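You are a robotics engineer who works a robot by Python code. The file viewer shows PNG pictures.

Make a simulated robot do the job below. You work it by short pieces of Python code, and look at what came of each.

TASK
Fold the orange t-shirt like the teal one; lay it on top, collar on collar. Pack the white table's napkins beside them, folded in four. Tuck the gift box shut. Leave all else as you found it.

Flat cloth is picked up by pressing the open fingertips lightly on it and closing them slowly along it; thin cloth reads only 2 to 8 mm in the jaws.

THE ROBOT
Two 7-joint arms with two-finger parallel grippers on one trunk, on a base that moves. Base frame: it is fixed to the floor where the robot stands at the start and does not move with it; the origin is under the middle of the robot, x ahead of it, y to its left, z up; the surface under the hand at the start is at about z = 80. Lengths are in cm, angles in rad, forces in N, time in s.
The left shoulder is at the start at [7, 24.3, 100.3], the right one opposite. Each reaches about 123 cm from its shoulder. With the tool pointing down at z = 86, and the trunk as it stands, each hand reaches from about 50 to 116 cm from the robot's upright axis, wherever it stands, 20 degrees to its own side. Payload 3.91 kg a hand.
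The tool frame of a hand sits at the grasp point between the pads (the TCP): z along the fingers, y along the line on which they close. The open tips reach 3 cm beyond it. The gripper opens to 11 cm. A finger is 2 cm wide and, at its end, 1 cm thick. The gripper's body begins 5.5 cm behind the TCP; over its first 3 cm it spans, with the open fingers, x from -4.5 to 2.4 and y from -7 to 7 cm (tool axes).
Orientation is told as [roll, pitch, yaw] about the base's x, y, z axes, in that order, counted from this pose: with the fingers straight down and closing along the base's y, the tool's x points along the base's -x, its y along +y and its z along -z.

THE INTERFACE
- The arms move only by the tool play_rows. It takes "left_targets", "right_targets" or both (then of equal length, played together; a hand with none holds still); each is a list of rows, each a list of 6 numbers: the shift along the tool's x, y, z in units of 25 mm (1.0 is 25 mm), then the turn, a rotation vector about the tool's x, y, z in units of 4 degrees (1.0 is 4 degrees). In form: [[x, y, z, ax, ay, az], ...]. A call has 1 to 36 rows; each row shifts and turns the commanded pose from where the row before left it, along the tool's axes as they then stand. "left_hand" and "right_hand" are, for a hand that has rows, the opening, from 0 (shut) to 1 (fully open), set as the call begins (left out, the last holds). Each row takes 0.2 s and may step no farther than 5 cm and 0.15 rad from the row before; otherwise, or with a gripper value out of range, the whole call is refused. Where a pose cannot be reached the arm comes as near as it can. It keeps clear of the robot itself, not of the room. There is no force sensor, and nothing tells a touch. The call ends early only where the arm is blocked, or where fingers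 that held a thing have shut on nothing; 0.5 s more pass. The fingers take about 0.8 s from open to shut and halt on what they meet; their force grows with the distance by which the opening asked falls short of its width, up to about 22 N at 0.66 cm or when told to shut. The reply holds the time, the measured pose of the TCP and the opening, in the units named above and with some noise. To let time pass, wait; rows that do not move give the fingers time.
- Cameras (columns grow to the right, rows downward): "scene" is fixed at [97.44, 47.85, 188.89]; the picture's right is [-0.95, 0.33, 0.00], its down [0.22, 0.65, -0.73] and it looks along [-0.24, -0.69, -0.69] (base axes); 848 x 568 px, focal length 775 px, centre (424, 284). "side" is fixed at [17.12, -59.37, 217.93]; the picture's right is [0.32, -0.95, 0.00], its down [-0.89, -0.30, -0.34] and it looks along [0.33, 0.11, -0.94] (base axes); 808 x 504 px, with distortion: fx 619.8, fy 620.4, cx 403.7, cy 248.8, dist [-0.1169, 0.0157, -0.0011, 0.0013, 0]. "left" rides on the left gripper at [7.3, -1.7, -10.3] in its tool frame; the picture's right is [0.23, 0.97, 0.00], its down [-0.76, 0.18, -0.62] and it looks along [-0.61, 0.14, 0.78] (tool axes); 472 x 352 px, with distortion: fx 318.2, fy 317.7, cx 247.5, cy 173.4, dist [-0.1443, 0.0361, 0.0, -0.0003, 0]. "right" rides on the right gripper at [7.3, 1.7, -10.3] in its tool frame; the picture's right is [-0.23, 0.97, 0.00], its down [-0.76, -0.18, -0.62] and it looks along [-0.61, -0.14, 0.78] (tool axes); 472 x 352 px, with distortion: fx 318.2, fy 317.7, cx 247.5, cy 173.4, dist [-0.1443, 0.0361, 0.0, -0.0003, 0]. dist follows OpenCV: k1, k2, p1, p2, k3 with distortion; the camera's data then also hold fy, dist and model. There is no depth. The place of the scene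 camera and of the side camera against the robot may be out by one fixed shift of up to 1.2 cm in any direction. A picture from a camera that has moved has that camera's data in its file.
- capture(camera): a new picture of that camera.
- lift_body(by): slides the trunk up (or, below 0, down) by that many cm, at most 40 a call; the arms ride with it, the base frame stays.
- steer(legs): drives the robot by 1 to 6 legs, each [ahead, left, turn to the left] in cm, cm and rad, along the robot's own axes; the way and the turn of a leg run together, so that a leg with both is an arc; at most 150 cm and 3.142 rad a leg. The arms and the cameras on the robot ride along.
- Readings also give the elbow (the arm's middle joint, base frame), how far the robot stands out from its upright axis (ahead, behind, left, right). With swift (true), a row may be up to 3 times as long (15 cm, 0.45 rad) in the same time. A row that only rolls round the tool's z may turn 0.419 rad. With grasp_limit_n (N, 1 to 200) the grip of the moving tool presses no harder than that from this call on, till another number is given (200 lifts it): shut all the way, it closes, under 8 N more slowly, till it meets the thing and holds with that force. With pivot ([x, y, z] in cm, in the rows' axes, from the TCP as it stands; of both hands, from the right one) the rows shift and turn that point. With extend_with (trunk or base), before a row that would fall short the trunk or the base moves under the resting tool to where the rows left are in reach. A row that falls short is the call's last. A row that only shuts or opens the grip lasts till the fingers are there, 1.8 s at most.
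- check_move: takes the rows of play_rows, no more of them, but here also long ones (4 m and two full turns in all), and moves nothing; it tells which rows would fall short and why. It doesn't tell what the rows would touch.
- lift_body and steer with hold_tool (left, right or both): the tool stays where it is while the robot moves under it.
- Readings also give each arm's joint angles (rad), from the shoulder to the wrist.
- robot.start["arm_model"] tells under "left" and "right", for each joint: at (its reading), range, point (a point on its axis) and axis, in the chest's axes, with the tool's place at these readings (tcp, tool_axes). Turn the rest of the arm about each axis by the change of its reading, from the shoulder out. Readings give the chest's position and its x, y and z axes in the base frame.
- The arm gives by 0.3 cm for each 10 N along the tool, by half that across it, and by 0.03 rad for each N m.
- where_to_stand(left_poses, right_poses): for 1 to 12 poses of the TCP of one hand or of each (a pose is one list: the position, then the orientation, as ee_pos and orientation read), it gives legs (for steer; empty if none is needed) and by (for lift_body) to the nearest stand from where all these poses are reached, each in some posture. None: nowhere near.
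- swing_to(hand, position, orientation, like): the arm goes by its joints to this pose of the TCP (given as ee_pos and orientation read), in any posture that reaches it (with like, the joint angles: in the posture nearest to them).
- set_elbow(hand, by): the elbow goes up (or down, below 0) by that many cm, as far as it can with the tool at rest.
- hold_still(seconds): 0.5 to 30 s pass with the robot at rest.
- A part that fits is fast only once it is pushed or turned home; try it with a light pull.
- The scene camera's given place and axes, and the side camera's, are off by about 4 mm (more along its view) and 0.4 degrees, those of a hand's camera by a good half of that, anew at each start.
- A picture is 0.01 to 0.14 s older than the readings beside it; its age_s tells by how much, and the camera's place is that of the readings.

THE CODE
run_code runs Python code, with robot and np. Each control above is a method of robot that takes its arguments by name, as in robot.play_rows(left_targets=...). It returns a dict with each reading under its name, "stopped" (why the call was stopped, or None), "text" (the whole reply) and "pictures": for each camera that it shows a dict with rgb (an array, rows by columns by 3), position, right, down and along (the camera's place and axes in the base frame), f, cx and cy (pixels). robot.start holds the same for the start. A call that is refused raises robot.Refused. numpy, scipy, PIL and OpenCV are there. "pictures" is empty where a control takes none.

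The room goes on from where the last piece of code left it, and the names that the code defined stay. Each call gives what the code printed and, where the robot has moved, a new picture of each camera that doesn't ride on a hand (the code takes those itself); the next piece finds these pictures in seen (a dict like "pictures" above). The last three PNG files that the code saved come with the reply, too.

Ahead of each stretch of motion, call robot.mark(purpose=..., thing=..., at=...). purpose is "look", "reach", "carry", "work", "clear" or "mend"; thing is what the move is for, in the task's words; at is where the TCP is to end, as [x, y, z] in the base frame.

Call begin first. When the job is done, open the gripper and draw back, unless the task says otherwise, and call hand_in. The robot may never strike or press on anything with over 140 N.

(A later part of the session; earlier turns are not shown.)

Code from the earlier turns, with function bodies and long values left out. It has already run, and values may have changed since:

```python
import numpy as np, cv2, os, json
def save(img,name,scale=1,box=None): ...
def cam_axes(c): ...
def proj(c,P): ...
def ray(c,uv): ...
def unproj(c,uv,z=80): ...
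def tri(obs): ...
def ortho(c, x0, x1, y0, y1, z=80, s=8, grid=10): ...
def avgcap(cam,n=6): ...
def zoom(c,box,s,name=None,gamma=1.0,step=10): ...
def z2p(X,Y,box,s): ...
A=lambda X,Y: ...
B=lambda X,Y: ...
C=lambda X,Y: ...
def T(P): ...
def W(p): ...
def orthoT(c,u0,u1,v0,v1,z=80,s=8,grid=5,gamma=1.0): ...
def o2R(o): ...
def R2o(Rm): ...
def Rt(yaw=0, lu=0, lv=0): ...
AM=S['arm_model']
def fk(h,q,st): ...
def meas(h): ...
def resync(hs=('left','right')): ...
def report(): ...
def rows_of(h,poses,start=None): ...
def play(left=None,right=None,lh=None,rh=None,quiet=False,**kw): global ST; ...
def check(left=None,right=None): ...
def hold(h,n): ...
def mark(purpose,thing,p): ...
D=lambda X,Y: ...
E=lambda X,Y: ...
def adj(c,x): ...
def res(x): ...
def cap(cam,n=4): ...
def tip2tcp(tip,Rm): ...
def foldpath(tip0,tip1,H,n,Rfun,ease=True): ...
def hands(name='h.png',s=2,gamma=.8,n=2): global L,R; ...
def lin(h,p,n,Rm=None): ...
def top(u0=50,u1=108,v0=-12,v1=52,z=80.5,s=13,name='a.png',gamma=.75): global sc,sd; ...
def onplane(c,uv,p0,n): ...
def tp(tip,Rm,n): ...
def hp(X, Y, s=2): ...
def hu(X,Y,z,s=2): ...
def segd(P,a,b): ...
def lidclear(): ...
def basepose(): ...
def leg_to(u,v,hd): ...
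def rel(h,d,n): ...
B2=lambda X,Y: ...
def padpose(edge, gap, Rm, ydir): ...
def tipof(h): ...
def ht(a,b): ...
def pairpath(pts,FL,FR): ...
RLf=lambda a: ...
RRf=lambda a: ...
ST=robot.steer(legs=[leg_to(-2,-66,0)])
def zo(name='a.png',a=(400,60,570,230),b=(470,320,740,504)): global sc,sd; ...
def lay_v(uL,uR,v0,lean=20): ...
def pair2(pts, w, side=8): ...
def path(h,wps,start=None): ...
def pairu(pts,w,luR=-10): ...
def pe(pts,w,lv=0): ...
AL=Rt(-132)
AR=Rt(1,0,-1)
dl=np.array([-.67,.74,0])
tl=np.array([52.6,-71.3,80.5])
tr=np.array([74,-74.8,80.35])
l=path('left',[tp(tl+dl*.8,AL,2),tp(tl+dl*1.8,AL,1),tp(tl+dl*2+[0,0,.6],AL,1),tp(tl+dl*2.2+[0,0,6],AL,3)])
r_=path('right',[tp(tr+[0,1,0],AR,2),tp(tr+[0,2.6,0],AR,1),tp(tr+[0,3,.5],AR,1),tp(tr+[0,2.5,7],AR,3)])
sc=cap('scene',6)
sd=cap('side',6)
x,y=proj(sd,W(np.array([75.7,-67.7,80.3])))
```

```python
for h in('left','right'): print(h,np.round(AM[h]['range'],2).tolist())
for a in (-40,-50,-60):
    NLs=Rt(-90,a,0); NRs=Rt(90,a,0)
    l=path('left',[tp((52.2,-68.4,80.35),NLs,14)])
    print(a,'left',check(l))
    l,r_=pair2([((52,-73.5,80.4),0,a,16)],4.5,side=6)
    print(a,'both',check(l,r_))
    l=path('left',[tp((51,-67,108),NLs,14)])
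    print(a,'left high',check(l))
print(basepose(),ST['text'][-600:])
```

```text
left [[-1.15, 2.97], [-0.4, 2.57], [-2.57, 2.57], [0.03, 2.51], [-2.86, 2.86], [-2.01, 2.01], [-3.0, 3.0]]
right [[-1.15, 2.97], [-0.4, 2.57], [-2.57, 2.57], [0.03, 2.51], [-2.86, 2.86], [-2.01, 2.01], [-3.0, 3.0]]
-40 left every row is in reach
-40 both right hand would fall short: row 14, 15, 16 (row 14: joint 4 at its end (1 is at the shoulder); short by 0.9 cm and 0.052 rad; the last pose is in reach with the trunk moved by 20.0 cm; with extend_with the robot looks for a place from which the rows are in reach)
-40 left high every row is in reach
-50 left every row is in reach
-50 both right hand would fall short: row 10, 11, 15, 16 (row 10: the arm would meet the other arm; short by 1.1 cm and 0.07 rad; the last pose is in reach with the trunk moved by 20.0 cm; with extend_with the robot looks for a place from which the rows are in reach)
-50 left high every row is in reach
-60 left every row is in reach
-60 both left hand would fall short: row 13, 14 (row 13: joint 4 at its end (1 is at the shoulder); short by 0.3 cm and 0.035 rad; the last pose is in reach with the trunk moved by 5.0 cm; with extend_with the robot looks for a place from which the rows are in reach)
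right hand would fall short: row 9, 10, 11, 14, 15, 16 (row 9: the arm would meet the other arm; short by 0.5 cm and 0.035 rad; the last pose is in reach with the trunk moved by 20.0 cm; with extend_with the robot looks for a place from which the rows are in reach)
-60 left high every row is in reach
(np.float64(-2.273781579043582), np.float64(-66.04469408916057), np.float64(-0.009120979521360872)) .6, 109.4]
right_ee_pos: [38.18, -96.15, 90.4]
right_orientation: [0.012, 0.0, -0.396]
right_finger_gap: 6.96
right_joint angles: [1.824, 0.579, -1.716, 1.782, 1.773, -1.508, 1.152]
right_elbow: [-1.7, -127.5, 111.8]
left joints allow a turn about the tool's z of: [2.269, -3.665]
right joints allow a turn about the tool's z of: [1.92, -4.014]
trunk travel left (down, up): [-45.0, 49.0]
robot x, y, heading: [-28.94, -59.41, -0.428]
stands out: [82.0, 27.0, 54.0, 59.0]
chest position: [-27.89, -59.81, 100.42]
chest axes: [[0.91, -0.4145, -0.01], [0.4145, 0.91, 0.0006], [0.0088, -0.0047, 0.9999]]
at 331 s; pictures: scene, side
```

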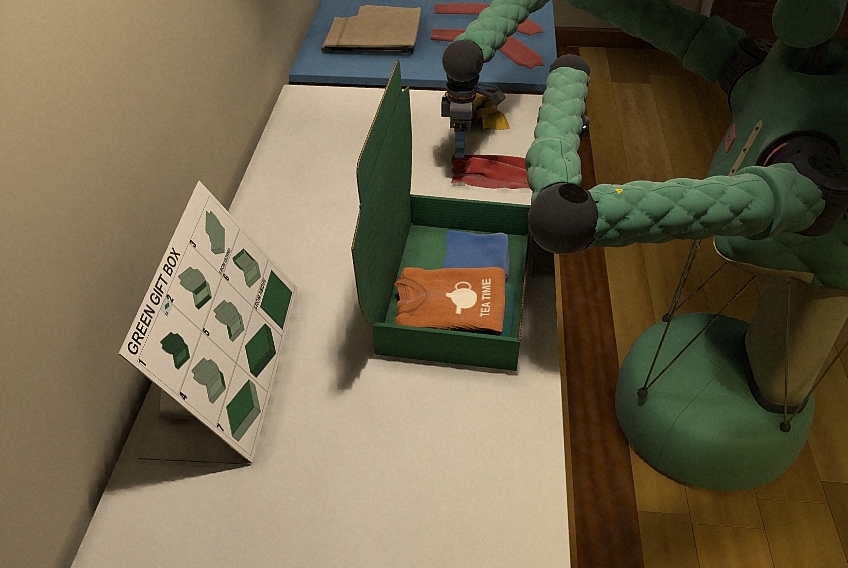

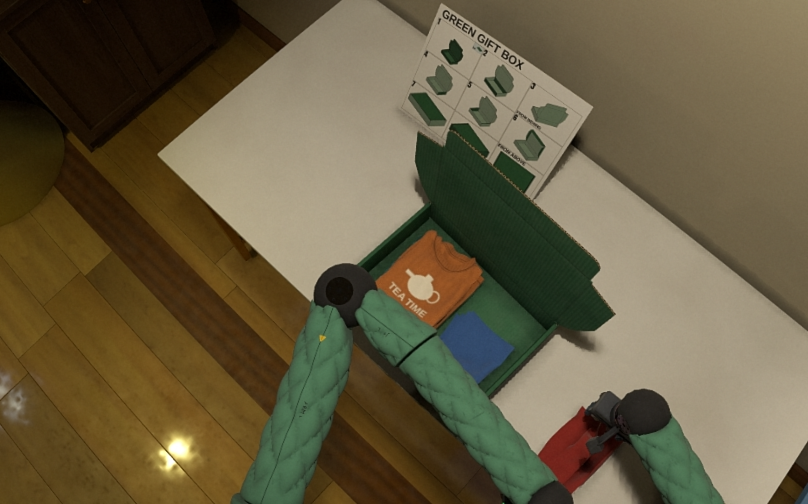

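```python
mark('mend','red napkin',(49,-68.4,82))
ST=robot.steer(legs=[leg_to(-14,-66,0)]); resync(); print(basepose())
aS=-50; SL=Rt(-90,aS,0); dS=SL[:,2]
CL=np.array([52.15,-68.45,80.35])
pR=np.array([73.55,-68.85,79.85]); AR=Rt(89)
l=path('left',[tp(CL-dS*7+[0,0,-.5],Rt(-100,-35,0),7),tp(CL-dS*3.2+[0,0,-.5],SL,5)])
r_=path('right',[tp(pR+[-2,-1.5,6],Rt(70),9),tp(pR+[0,0,3],AR,3)])
print(check(l,r_))
play(l,r_,lh=4.5,rh=3.6)
hands('h.png',2,.6)
```

```text
(np.float64(-13.832741752490177), np.float64(-65.65221516147734), np.float64(-0.002120979521360866))
every row is in reach
left p [ 47.46 -68.34  83.81] err [ 0.06  0.11 -0.03] rot err [ 0.11 -0.08  0.1 ] gap 4.49 elb [ 42.77 -20.58 106.9 ] q [ 1.72  0.46 -1.8   2.35  0.71 -1.67  0.35]
right p [ 73.73 -68.85  85.73] err [ 0.18 -0.   -0.12] rot err [ 0.12  0.17 -0.03] gap 3.56 elb [  43.53 -109.57  106.7 ] q [ 1.7   0.43 -1.67  1.46  1.69 -1.54 -0.53]
t 335.7 stopped None chest [-12.68 -65.93 100.4 ]
at 336 s; pictures: scene, side, h.png
```

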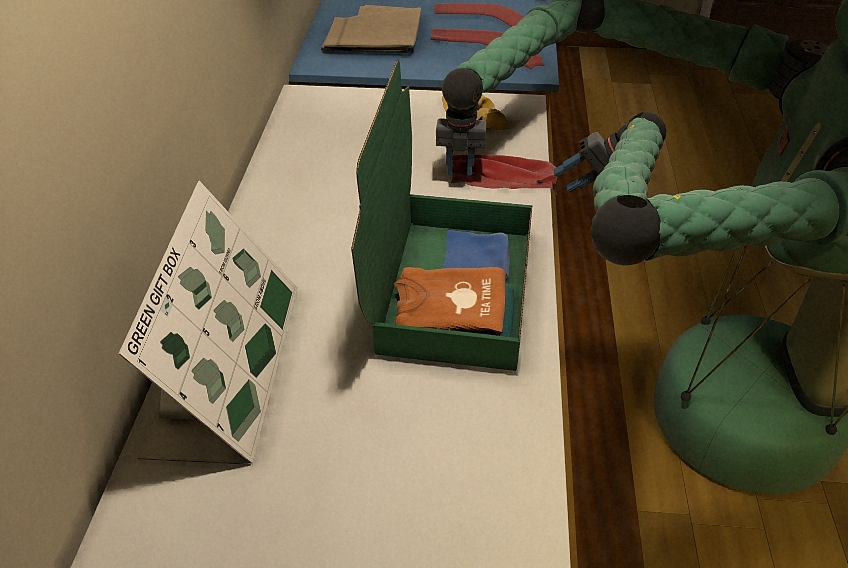

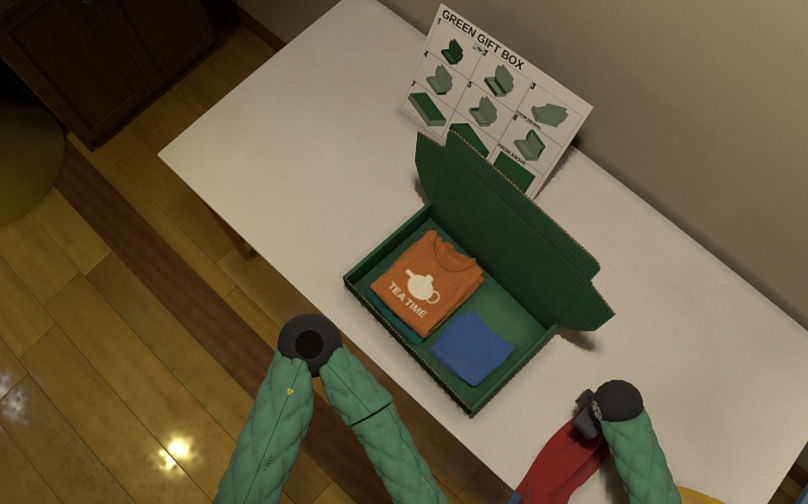

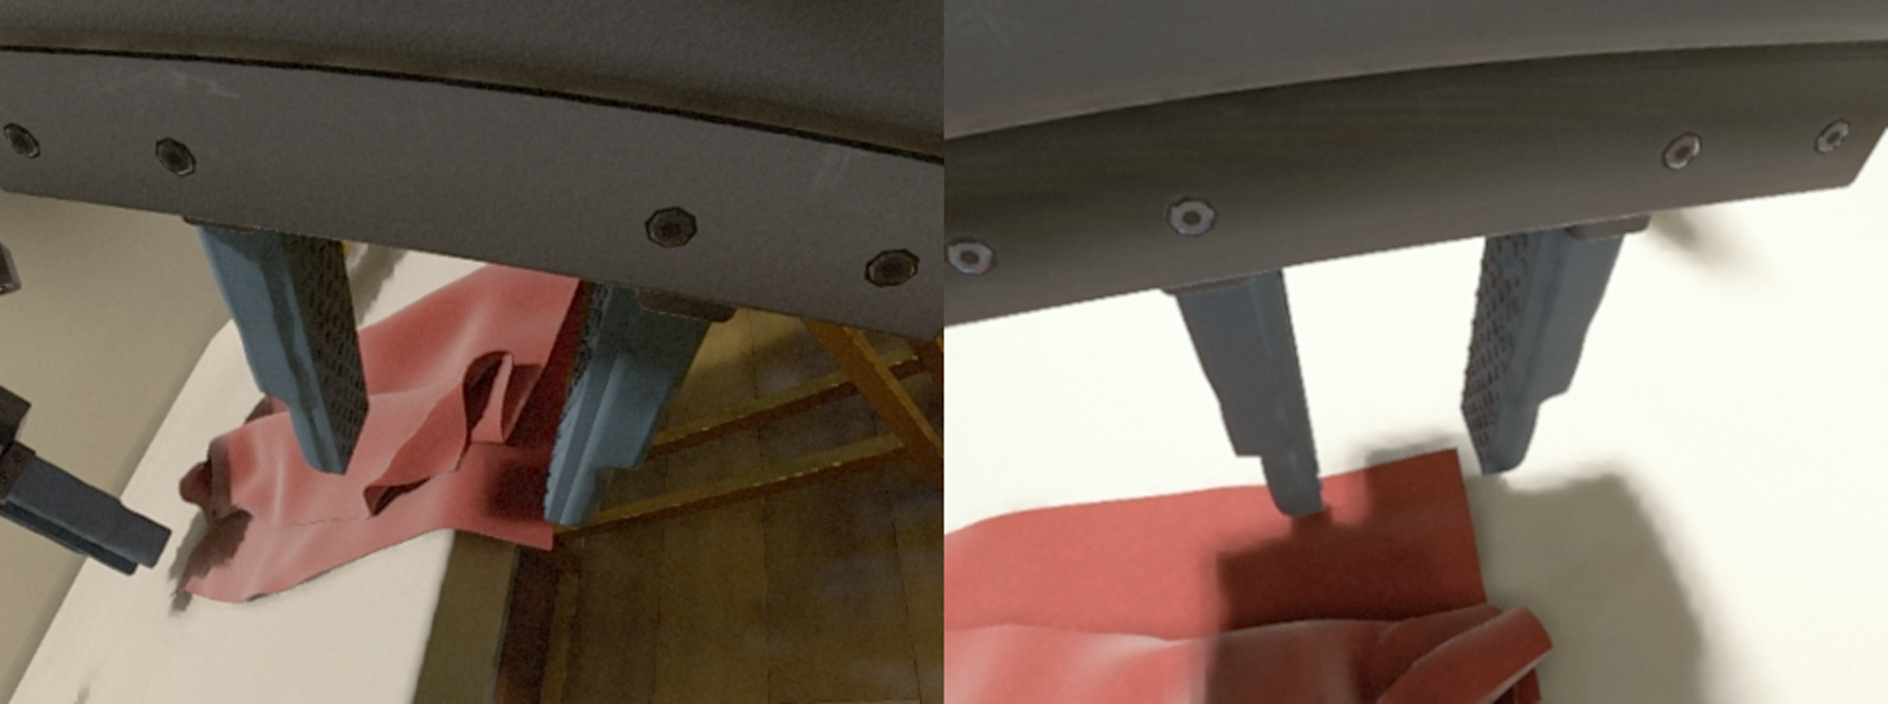

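```python
for z in (80,79.5,79,78.5,78): print(z,hu(552,549,z),'old ray',np.array([50.61,-67.2,80])+(80-z)*np.array([-.22,-.22,-1]))
print('table edge',hu(455,532,80),hu(415,700,80))
print('far',hu(1456,448,80.6),hu(1456,448,80.1),ht((1456,448),(186,588)),hu(1330,474,80.2),hu(1483,600,80.2))
```

```text
80 [ 47.81 -66.47  80.  ] old ray [ 50.61 -67.2   80.  ]
79.5 [ 48.33 -66.77  79.5 ] old ray [ 50.5  -67.31  79.5 ]
79 [ 48.84 -67.07  79.  ] old ray [ 50.39 -67.42  79.  ]
78.5 [ 49.35 -67.36  78.5 ] old ray [ 50.28 -67.53  78.5 ]
78 [ 49.86 -67.66  78.  ] old ray [ 50.17 -67.64  78.  ]
table edge [ 51.46 -67.55  80.  ] [ 51.43 -63.29  80.  ]
far [ 75.87 -67.9   80.6 ] [ 76.   -67.63  80.1 ] (array([ 75.84, -68.06,  80.01]), array([0.44, 0.44])) [ 72.32 -67.62  80.2 ] [ 75.31 -72.04  80.2 ]
at 336 s; pictures: none, as the robot has not moved
```

```python
SL=Rt(-90,-60,0); vL=-68.75
pR=np.array([73.55,-68.75,79.8])
l=path('left',[tp((49.3,vL,79.3),SL,4),tp((52.25,vL,78.9),SL,3),tp((52.2,vL,80.6),SL,2),tp((52.1,vL,81.6),SL,2)])
r_=path('right',[tp(pR+[0,0,2],AR,7),tp(pR,AR,4)])
print(check(l,r_))
mark('mend','red napkin',(49.5,vL,83))
play(l,r_,lh=4.9)
hands('h.png',2,.6)
```

```text
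every row is in reach
left p [ 49.6  -68.67  83.08] err [ 0.1   0.08 -0.02] rot err [-0.    0.18  0.1 ] gap 4.88 elb [ 43.3  -21.77 106.7 ] q [ 1.71  0.44 -1.88  2.33  0.51 -1.7   0.39]
right p [ 73.66 -68.72  83.12] err [0.11 0.03 0.32] rot err [ 0.12  0.11 -0.08] gap 3.56 elb [  43.71 -109.49  105.3 ] q [ 1.67  0.43 -1.68  1.47  1.66 -1.51 -0.53]
t 338.1 stopped None chest [-12.77 -65.95 100.6 ]
at 338 s; pictures: scene, side, h.png
```

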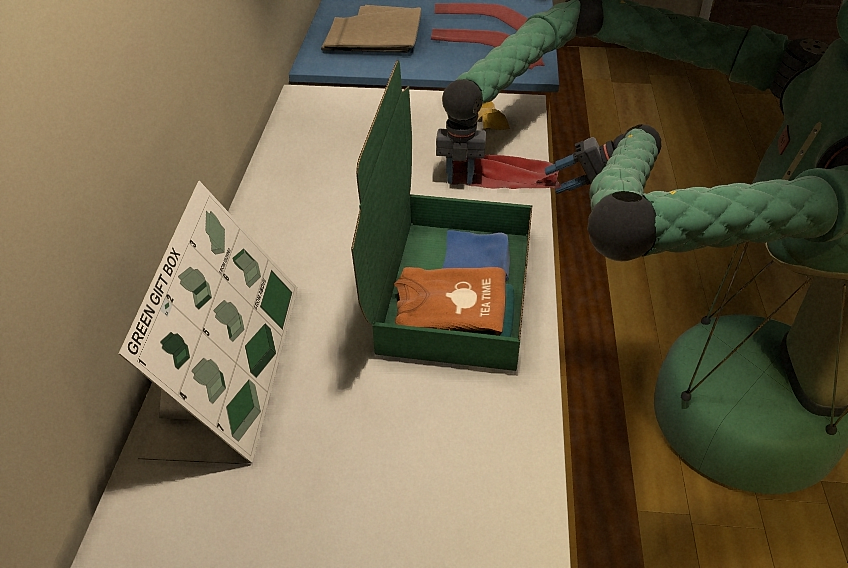

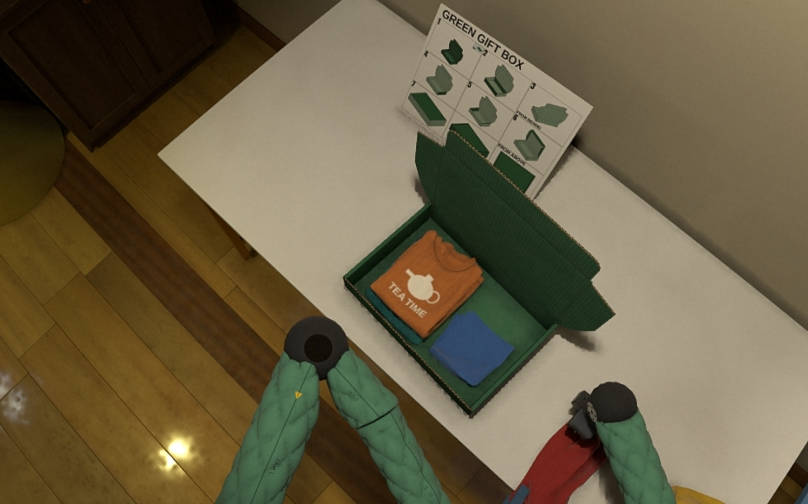

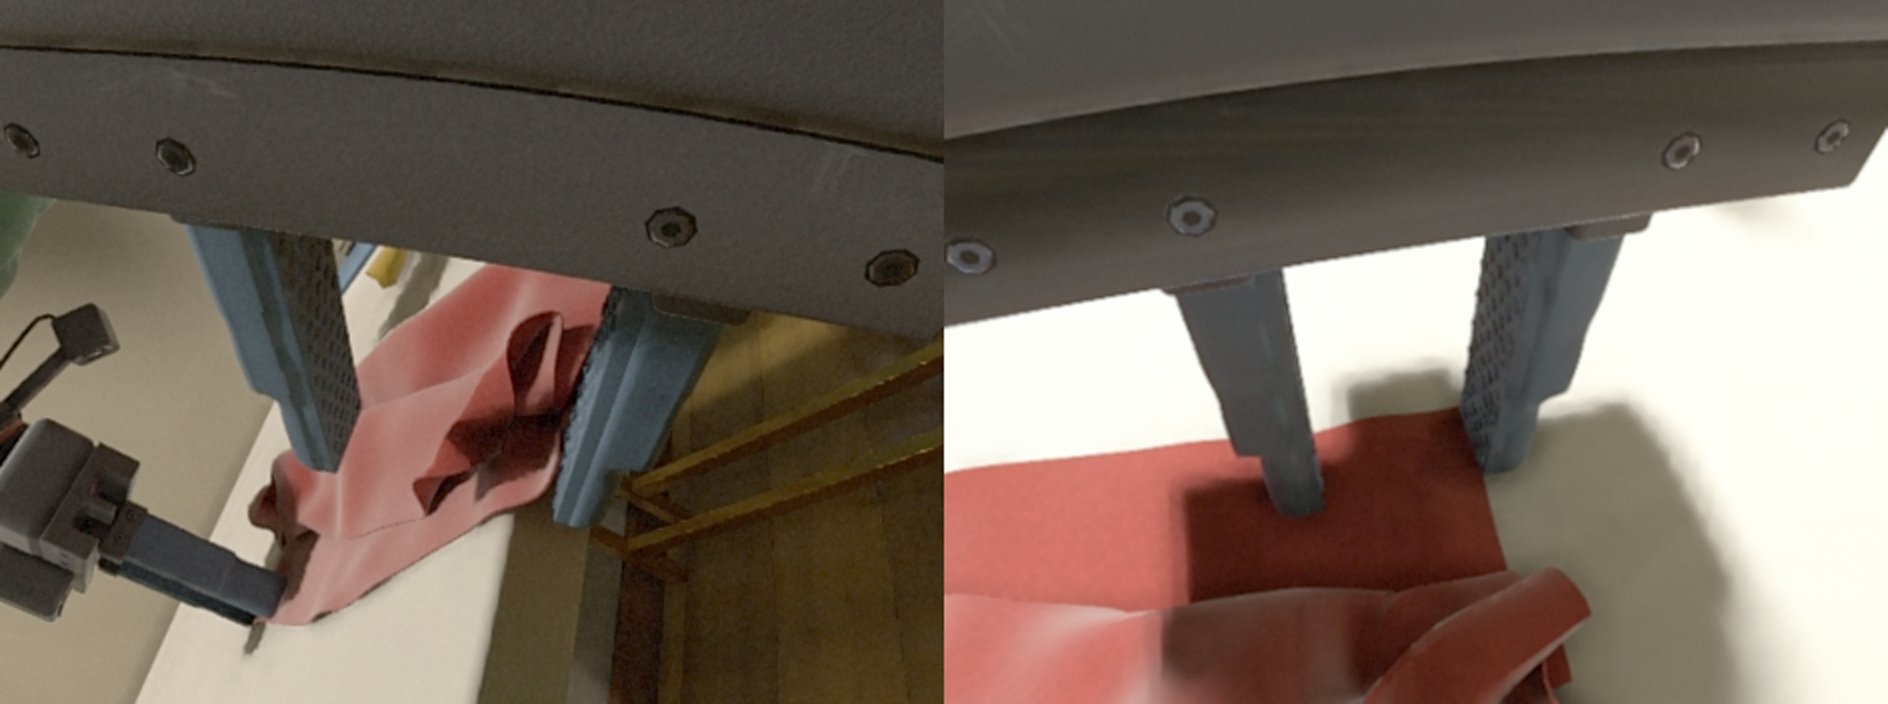

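```python
play(hold('left',16),hold('right',16),lh=0,rh=0,grasp_limit_n=7)
hands('h.png',2,.6)
```

```text
left p [ 49.57 -68.71  83.05] err [ 0.07  0.04 -0.05] rot err [0.23 0.01 0.1 ] gap 0.17 elb [ 43.34 -21.86 106.6 ] q [ 1.71  0.44 -1.88  2.33  0.5  -1.7   0.39]
right p [ 73.67 -68.75  83.13] err [0.12 0.   0.33] rot err [ 0.11 -0.    0.03] gap 0.23 elb [  43.71 -109.49  105.3 ] q [ 1.67  0.43 -1.67  1.47  1.66 -1.51 -0.53]
t 344.5 stopped None chest [-12.78 -65.94 100.58]
at 345 s; pictures: scene, side, h.png
```

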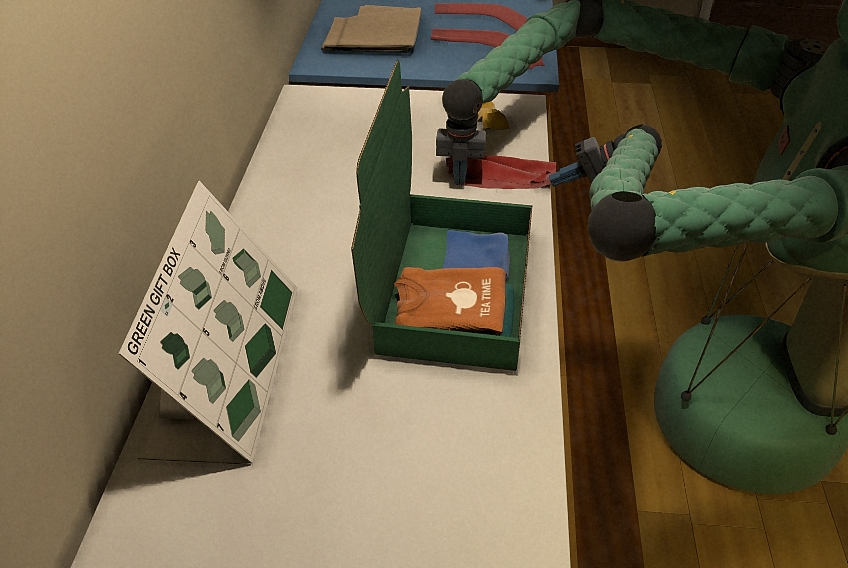

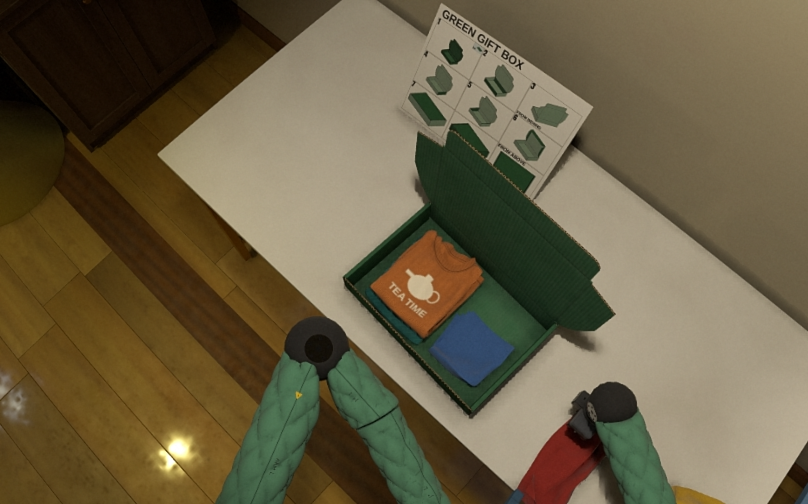

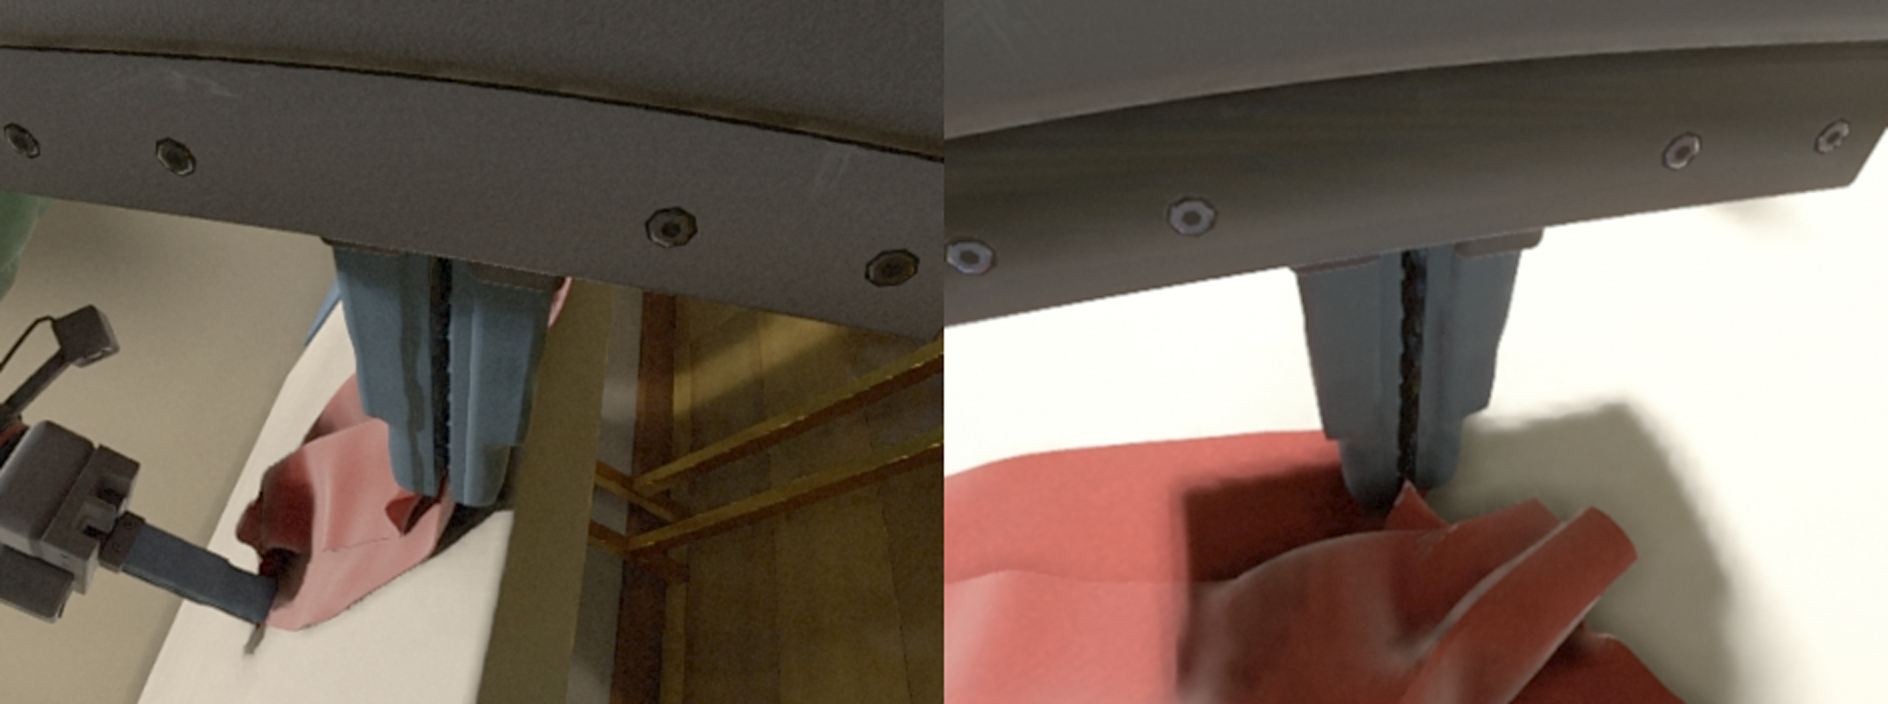

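```python
l=path('left',[tp((52.1,-68.6,83.5),SL,2),tp((52,-68,92),Rt(-90,-55,0),4),tp((51.8,-66.5,101),Rt(-90,-50,0),4),tp((51.7,-65.5,107.5),Rt(-90,-50,0),4)])
r_=path('right',[tp((73.5,-68.6,82.3),AR,2),tp((73.4,-68,91.8),AR,4),tp((73.2,-66.5,101),AR,4),tp((73.1,-65.5,107.5),AR,4)])
print(check(l,r_))
mark('mend','red napkin',(62.4,-65.5,110))
play(l,r_,lh=0,rh=0,grasp_limit_n=20)
hands('h.png',2,.6)
zo('a.png',(420,30,590,220),(470,330,720,504))
```

```text
every row is in reach
left p [ 49.49 -65.47 109.41] err [ 0.09  0.03 -0.02] rot err [-0.17 -0.08 -0.02] gap 0.17 elb [ 36.11 -15.45 121.  ] q [ 2.01  0.57 -1.52  2.25  1.16 -1.65  0.08]
right p [ 73.23 -65.56 110.35] err [ 0.13 -0.06 -0.15] rot err [0.12 0.11 0.03] gap 0.23 elb [  42.38 -104.28  118.5 ] q [ 1.92  0.33 -1.55  1.29  1.85 -1.78 -0.56]
t 348.5 stopped None chest [-12.71 -65.88 100.47]
at 349 s; pictures: scene, side, h.png, a.png
```

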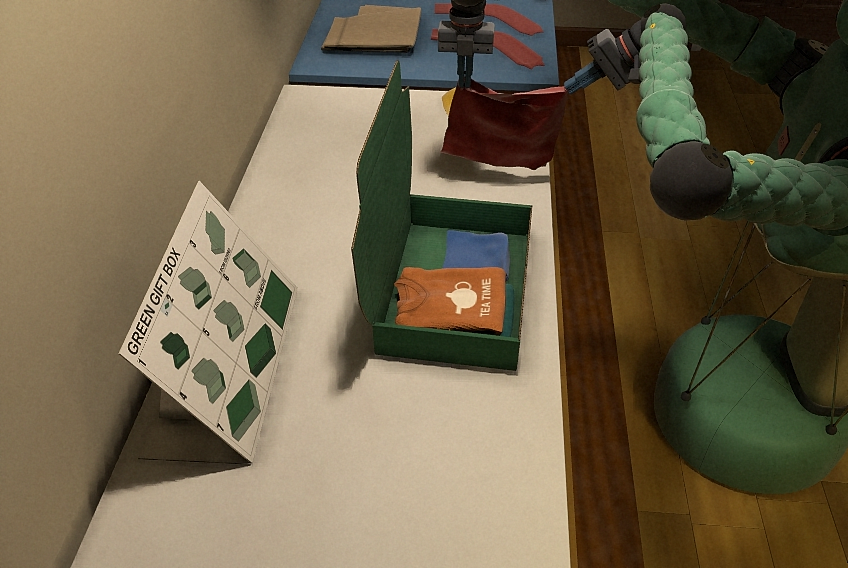

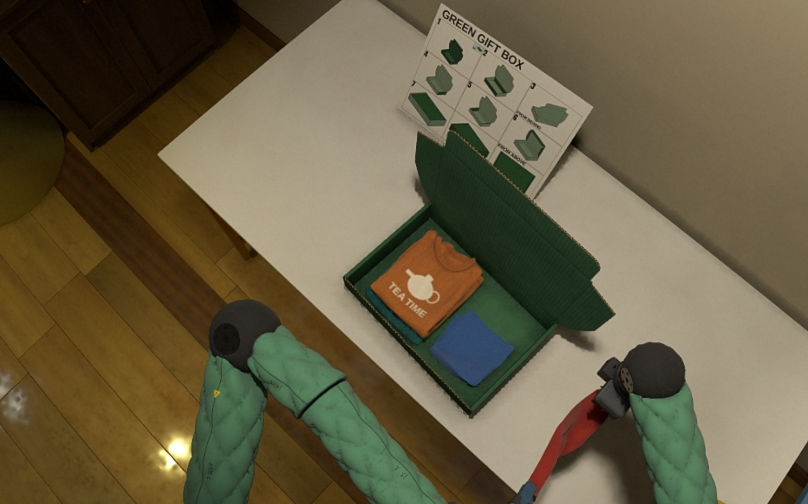

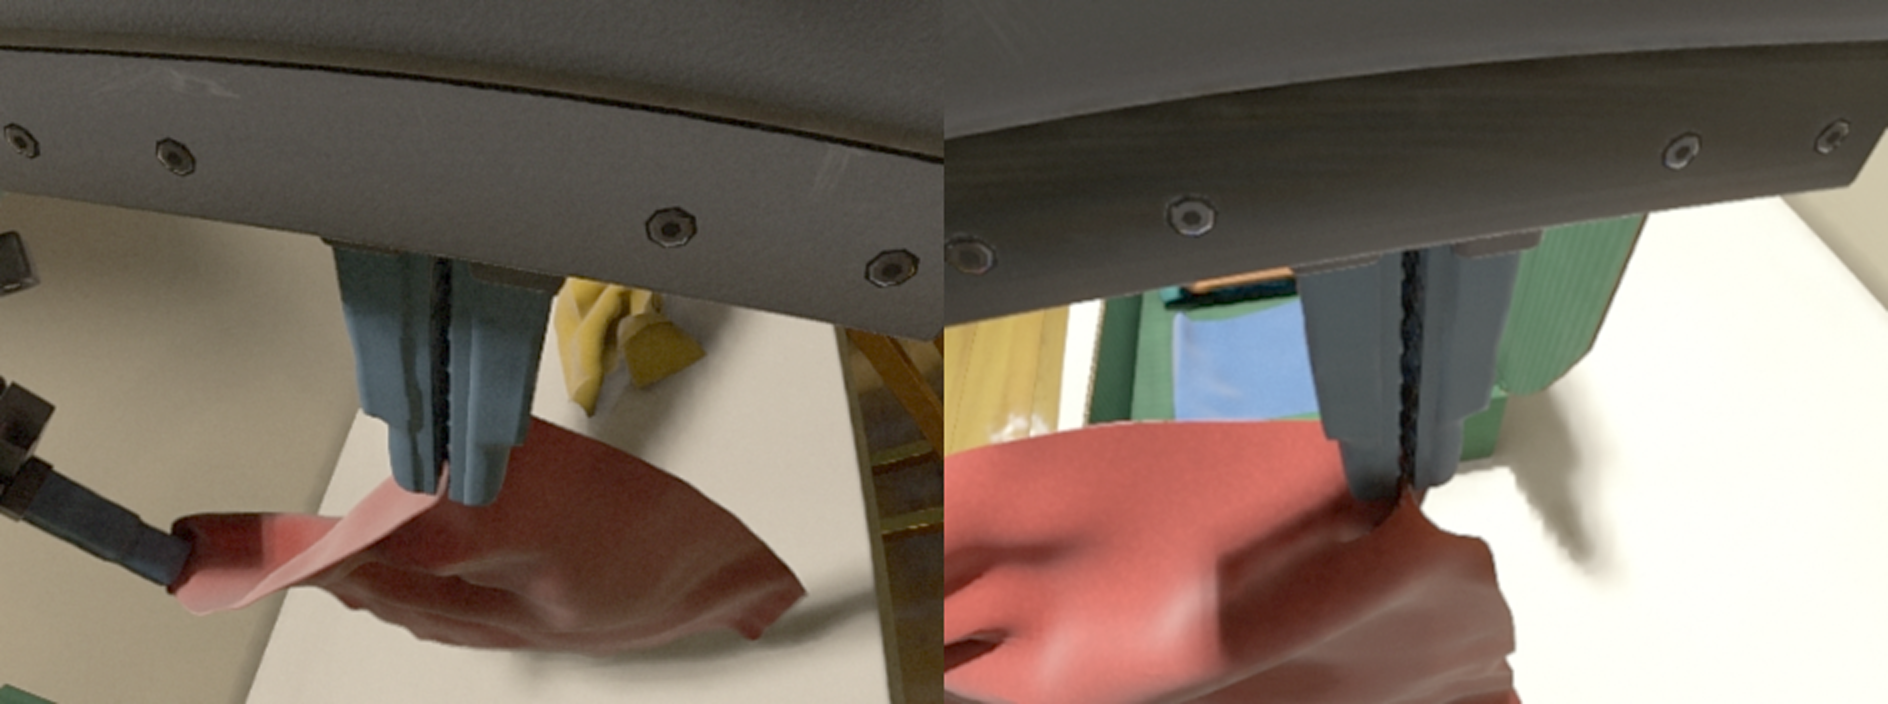

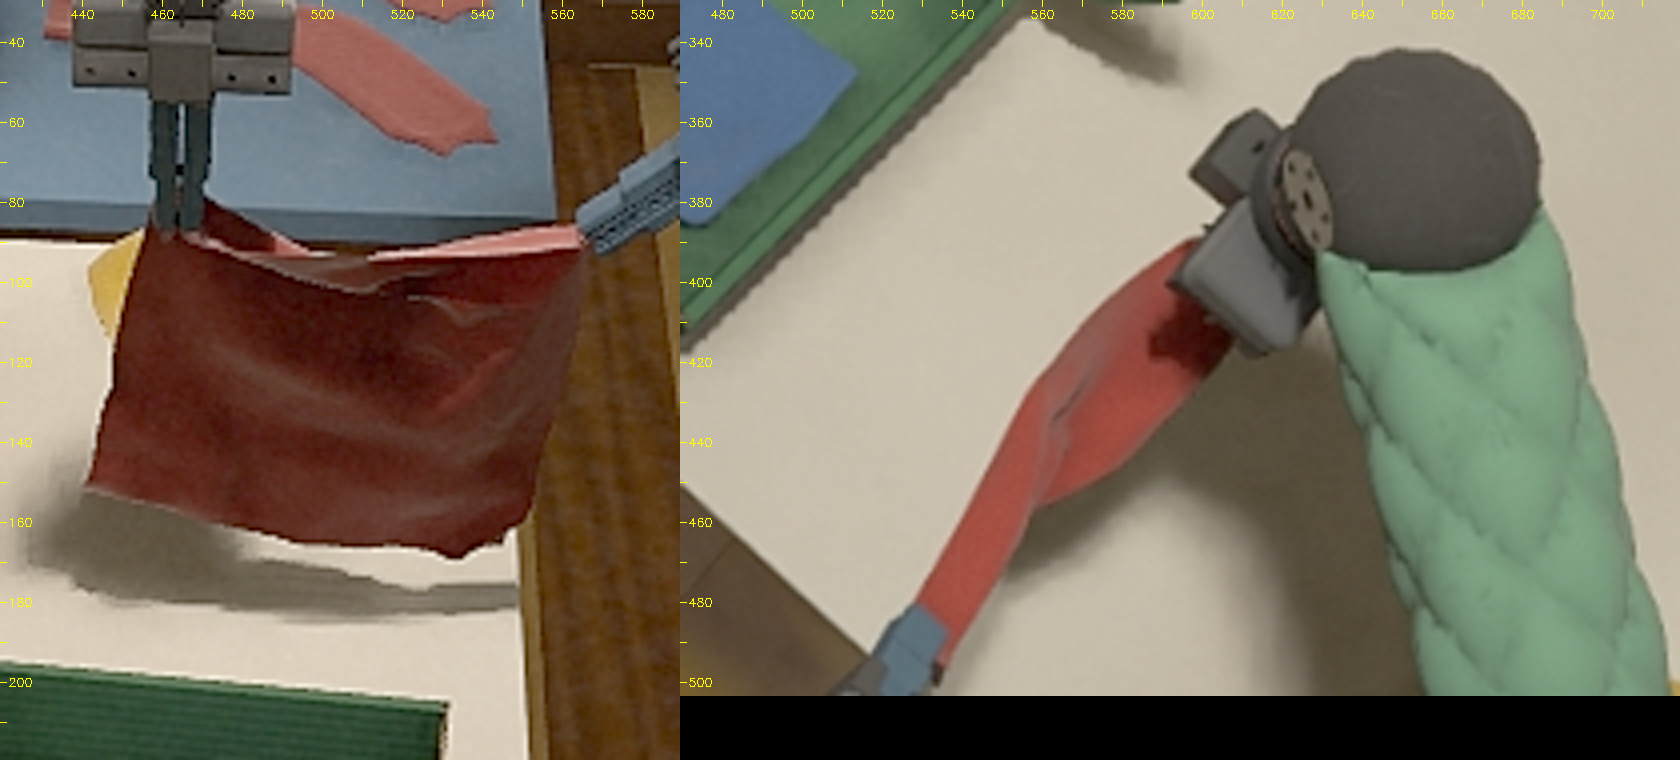

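```python
for a,b in [((805,595),(551,160)),((755,638),(534,169)),((176,522),(471,79)),((352,608),(441,150)),((415,636),(441,150))]:
    P_,r=tri([hp(*a),(sc,b)]); print(a,T(P_).round(1),r)
L=cap('left',8)
im=L['rgb'][::-1,::-1][240:340,150:430].astype(float)
save(cv2.resize((255*np.clip(im/130,0,1)**.6).astype(np.uint8),None,fx=6,fy=6,interpolation=cv2.INTER_CUBIC),'a.png')
sc=cap('scene',10); zoom(sc,(430,120,570,190),10,'b.png',.45)
```

```text
(805, 595) [ 52.7 -69.8  86.8] [0.05 0.05]
(755, 638) [ 56.4 -69.   84.6] [0.11 0.11]
(176, 522) [ 72.1 -67.  108.4] [0.22 0.22]
(352, 608) [ 78.8 -68.   92.1] [2.37 2.37]
(415, 636) [ 78.4 -68.8  89.1] [0.22 0.22]
at 349 s; pictures: a.png, b.png
```

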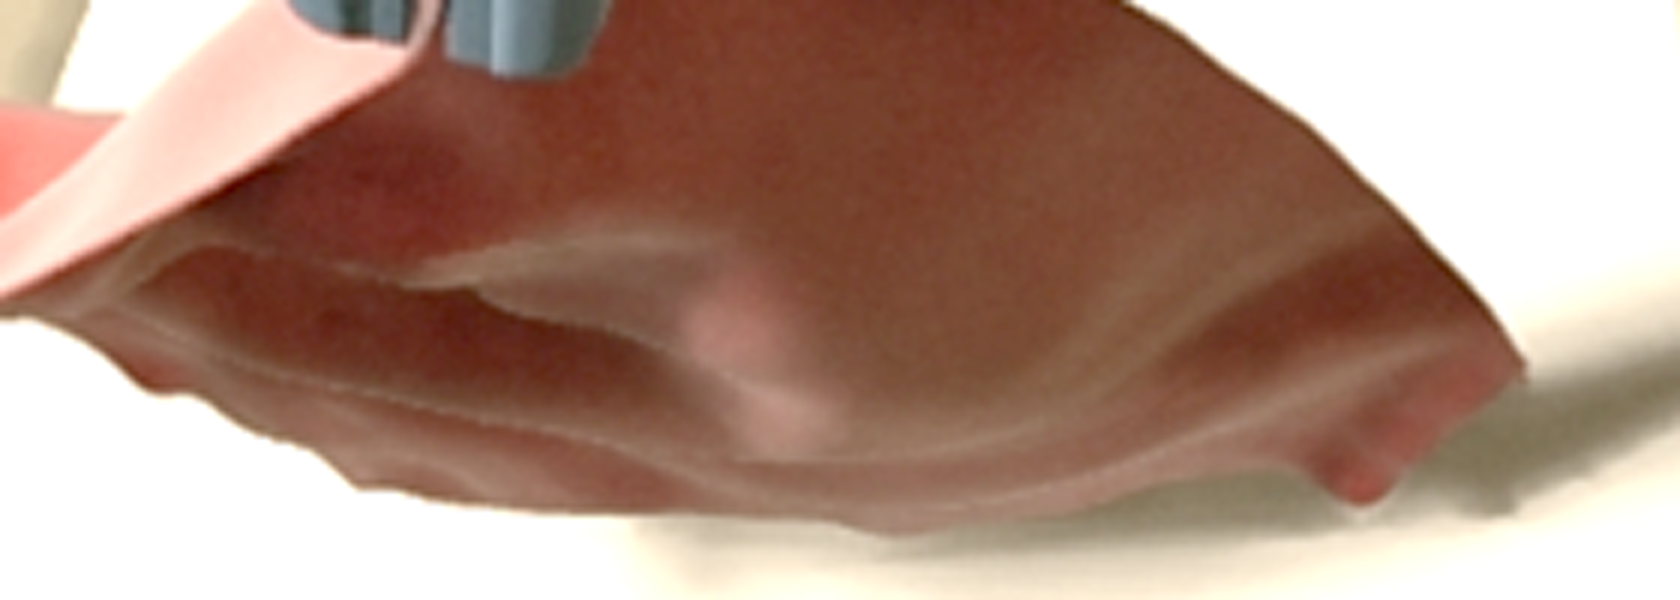

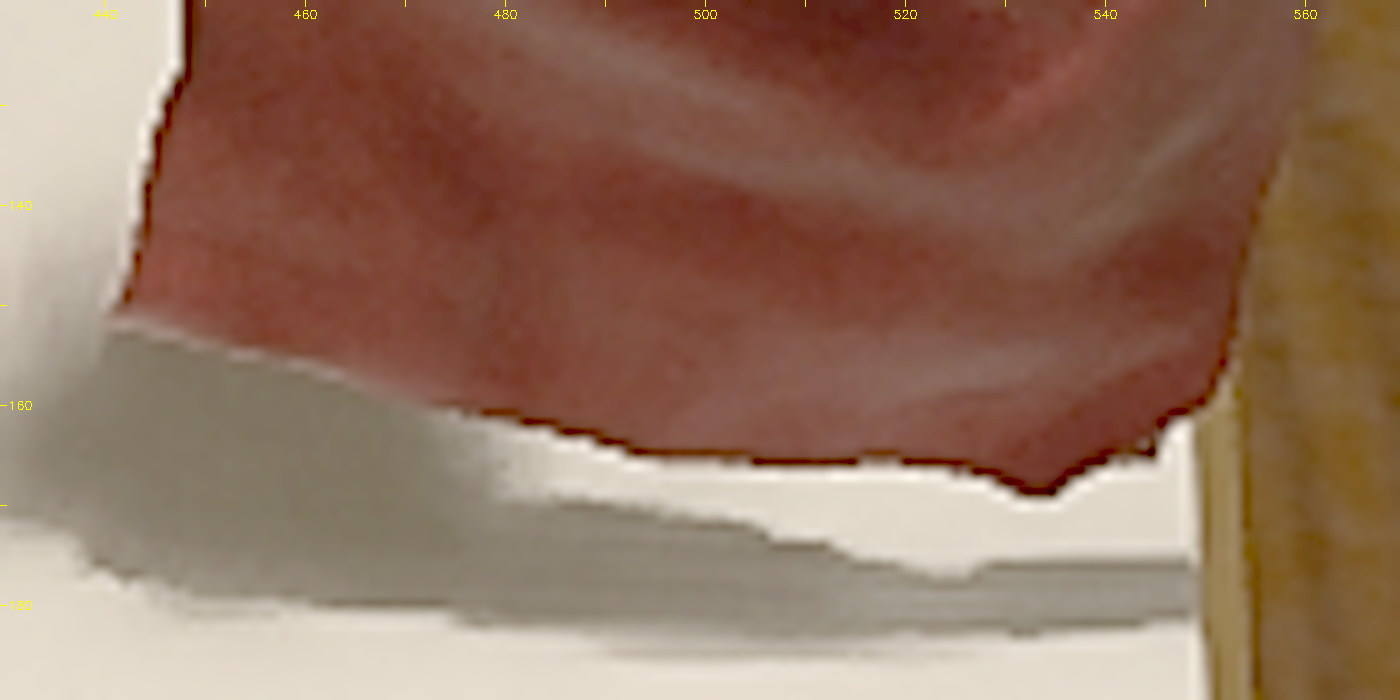

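```python
ST=robot.hold_still(seconds=5)
sc=cap('scene',6); zoom(sc,(430,70,580,190),9,'b.png',.45)
hands('h.png',2,.6)
```

```text
at 354 s; pictures: scene, side, b.png, h.png
```

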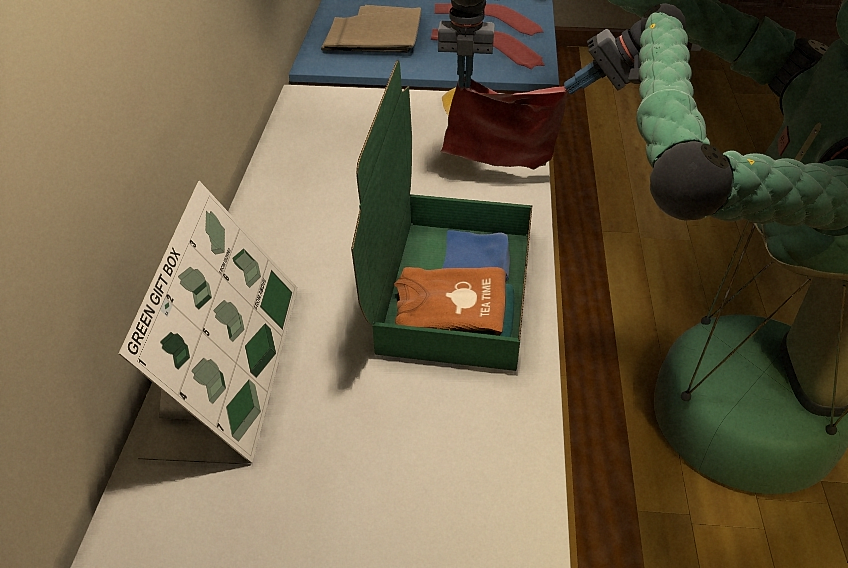

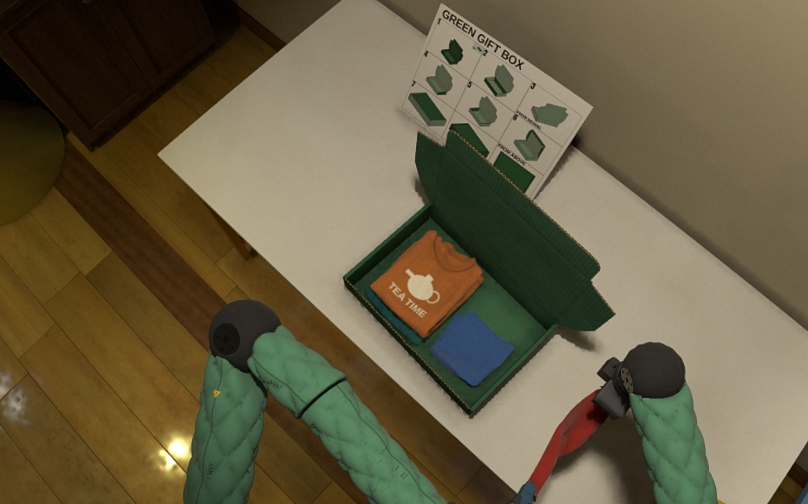

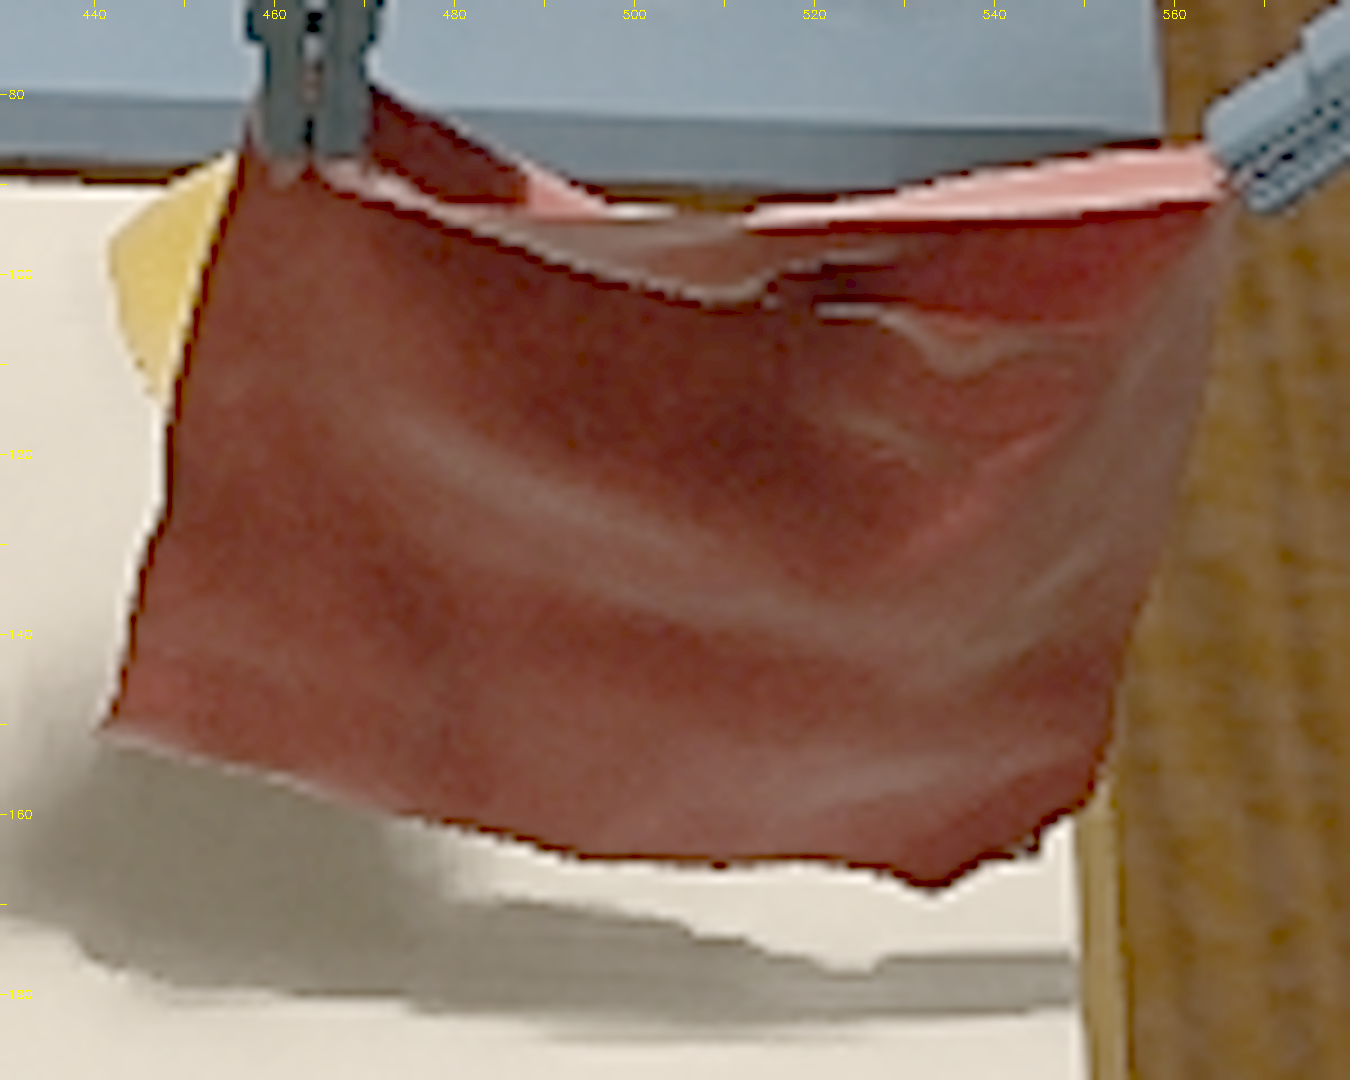

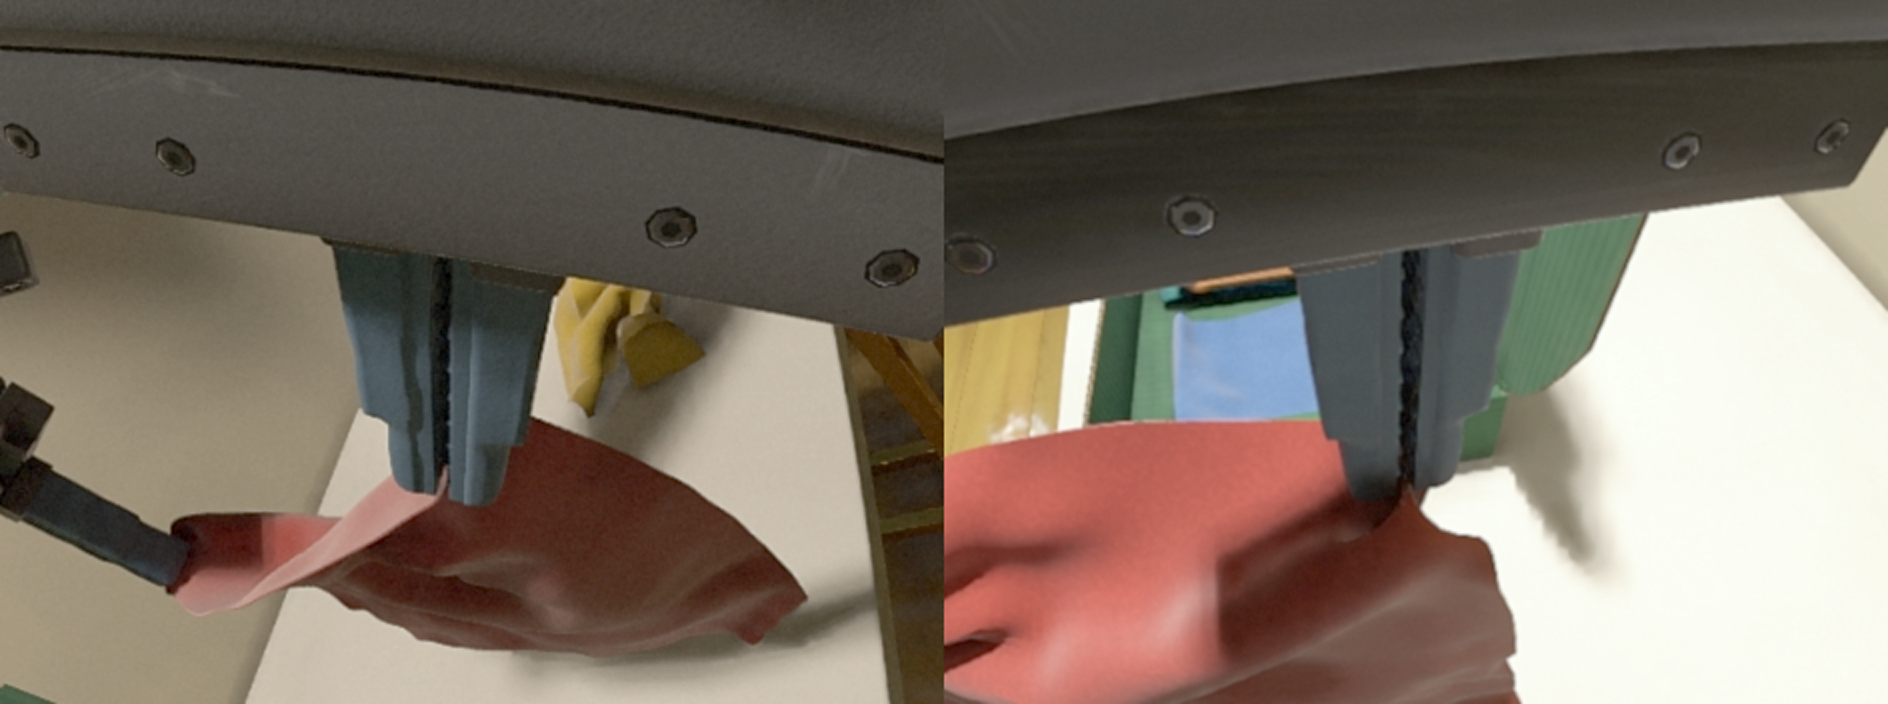

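```python
SL=Rt(-90,-50,0)
l=path('left',[tp((51.2,-77.5,106),SL,5),tp((51.1,-79,102),SL,3),tp((51.1,-75.5,98),SL,3),tp((51.1,-70.5,94),SL,3),tp((51.1,-66,90.5),SL,3)])
r_=path('right',[tp((72.6,-77.5,104.3),AR,5),tp((72.5,-79,100),AR,3),tp((72.5,-75.5,96.3),AR,3),tp((72.5,-70.5,93),AR,3),tp((72.5,-66,90),AR,3)])
print(check(l,r_))
mark('work','red napkin',(62,-66,93))
play(l,r_)
hands('h.png',2,.6)
zo('a.png',(420,70,590,220),(470,330,720,504))
```

```text
every row is in reach
left p [ 48.84 -65.93  92.36] err [ 0.03  0.07 -0.07] rot err [-0.29 -0.08 -0.02] gap 0.17 elb [ 39.76 -17.01 113.4 ] q [ 1.85  0.54 -1.73  2.35  0.87 -1.61  0.27]
right p [ 72.55 -66.    92.88] err [ 0.05  0.   -0.12] rot err [ 0.    0.11 -0.08] gap 0.23 elb [  43.66 -107.65  110.2 ] q [ 1.76  0.4  -1.63  1.45  1.74 -1.61 -0.5 ]
t 357.9 stopped None chest [-12.67 -65.86 100.43]
at 358 s; pictures: scene, side, h.png, a.png
```

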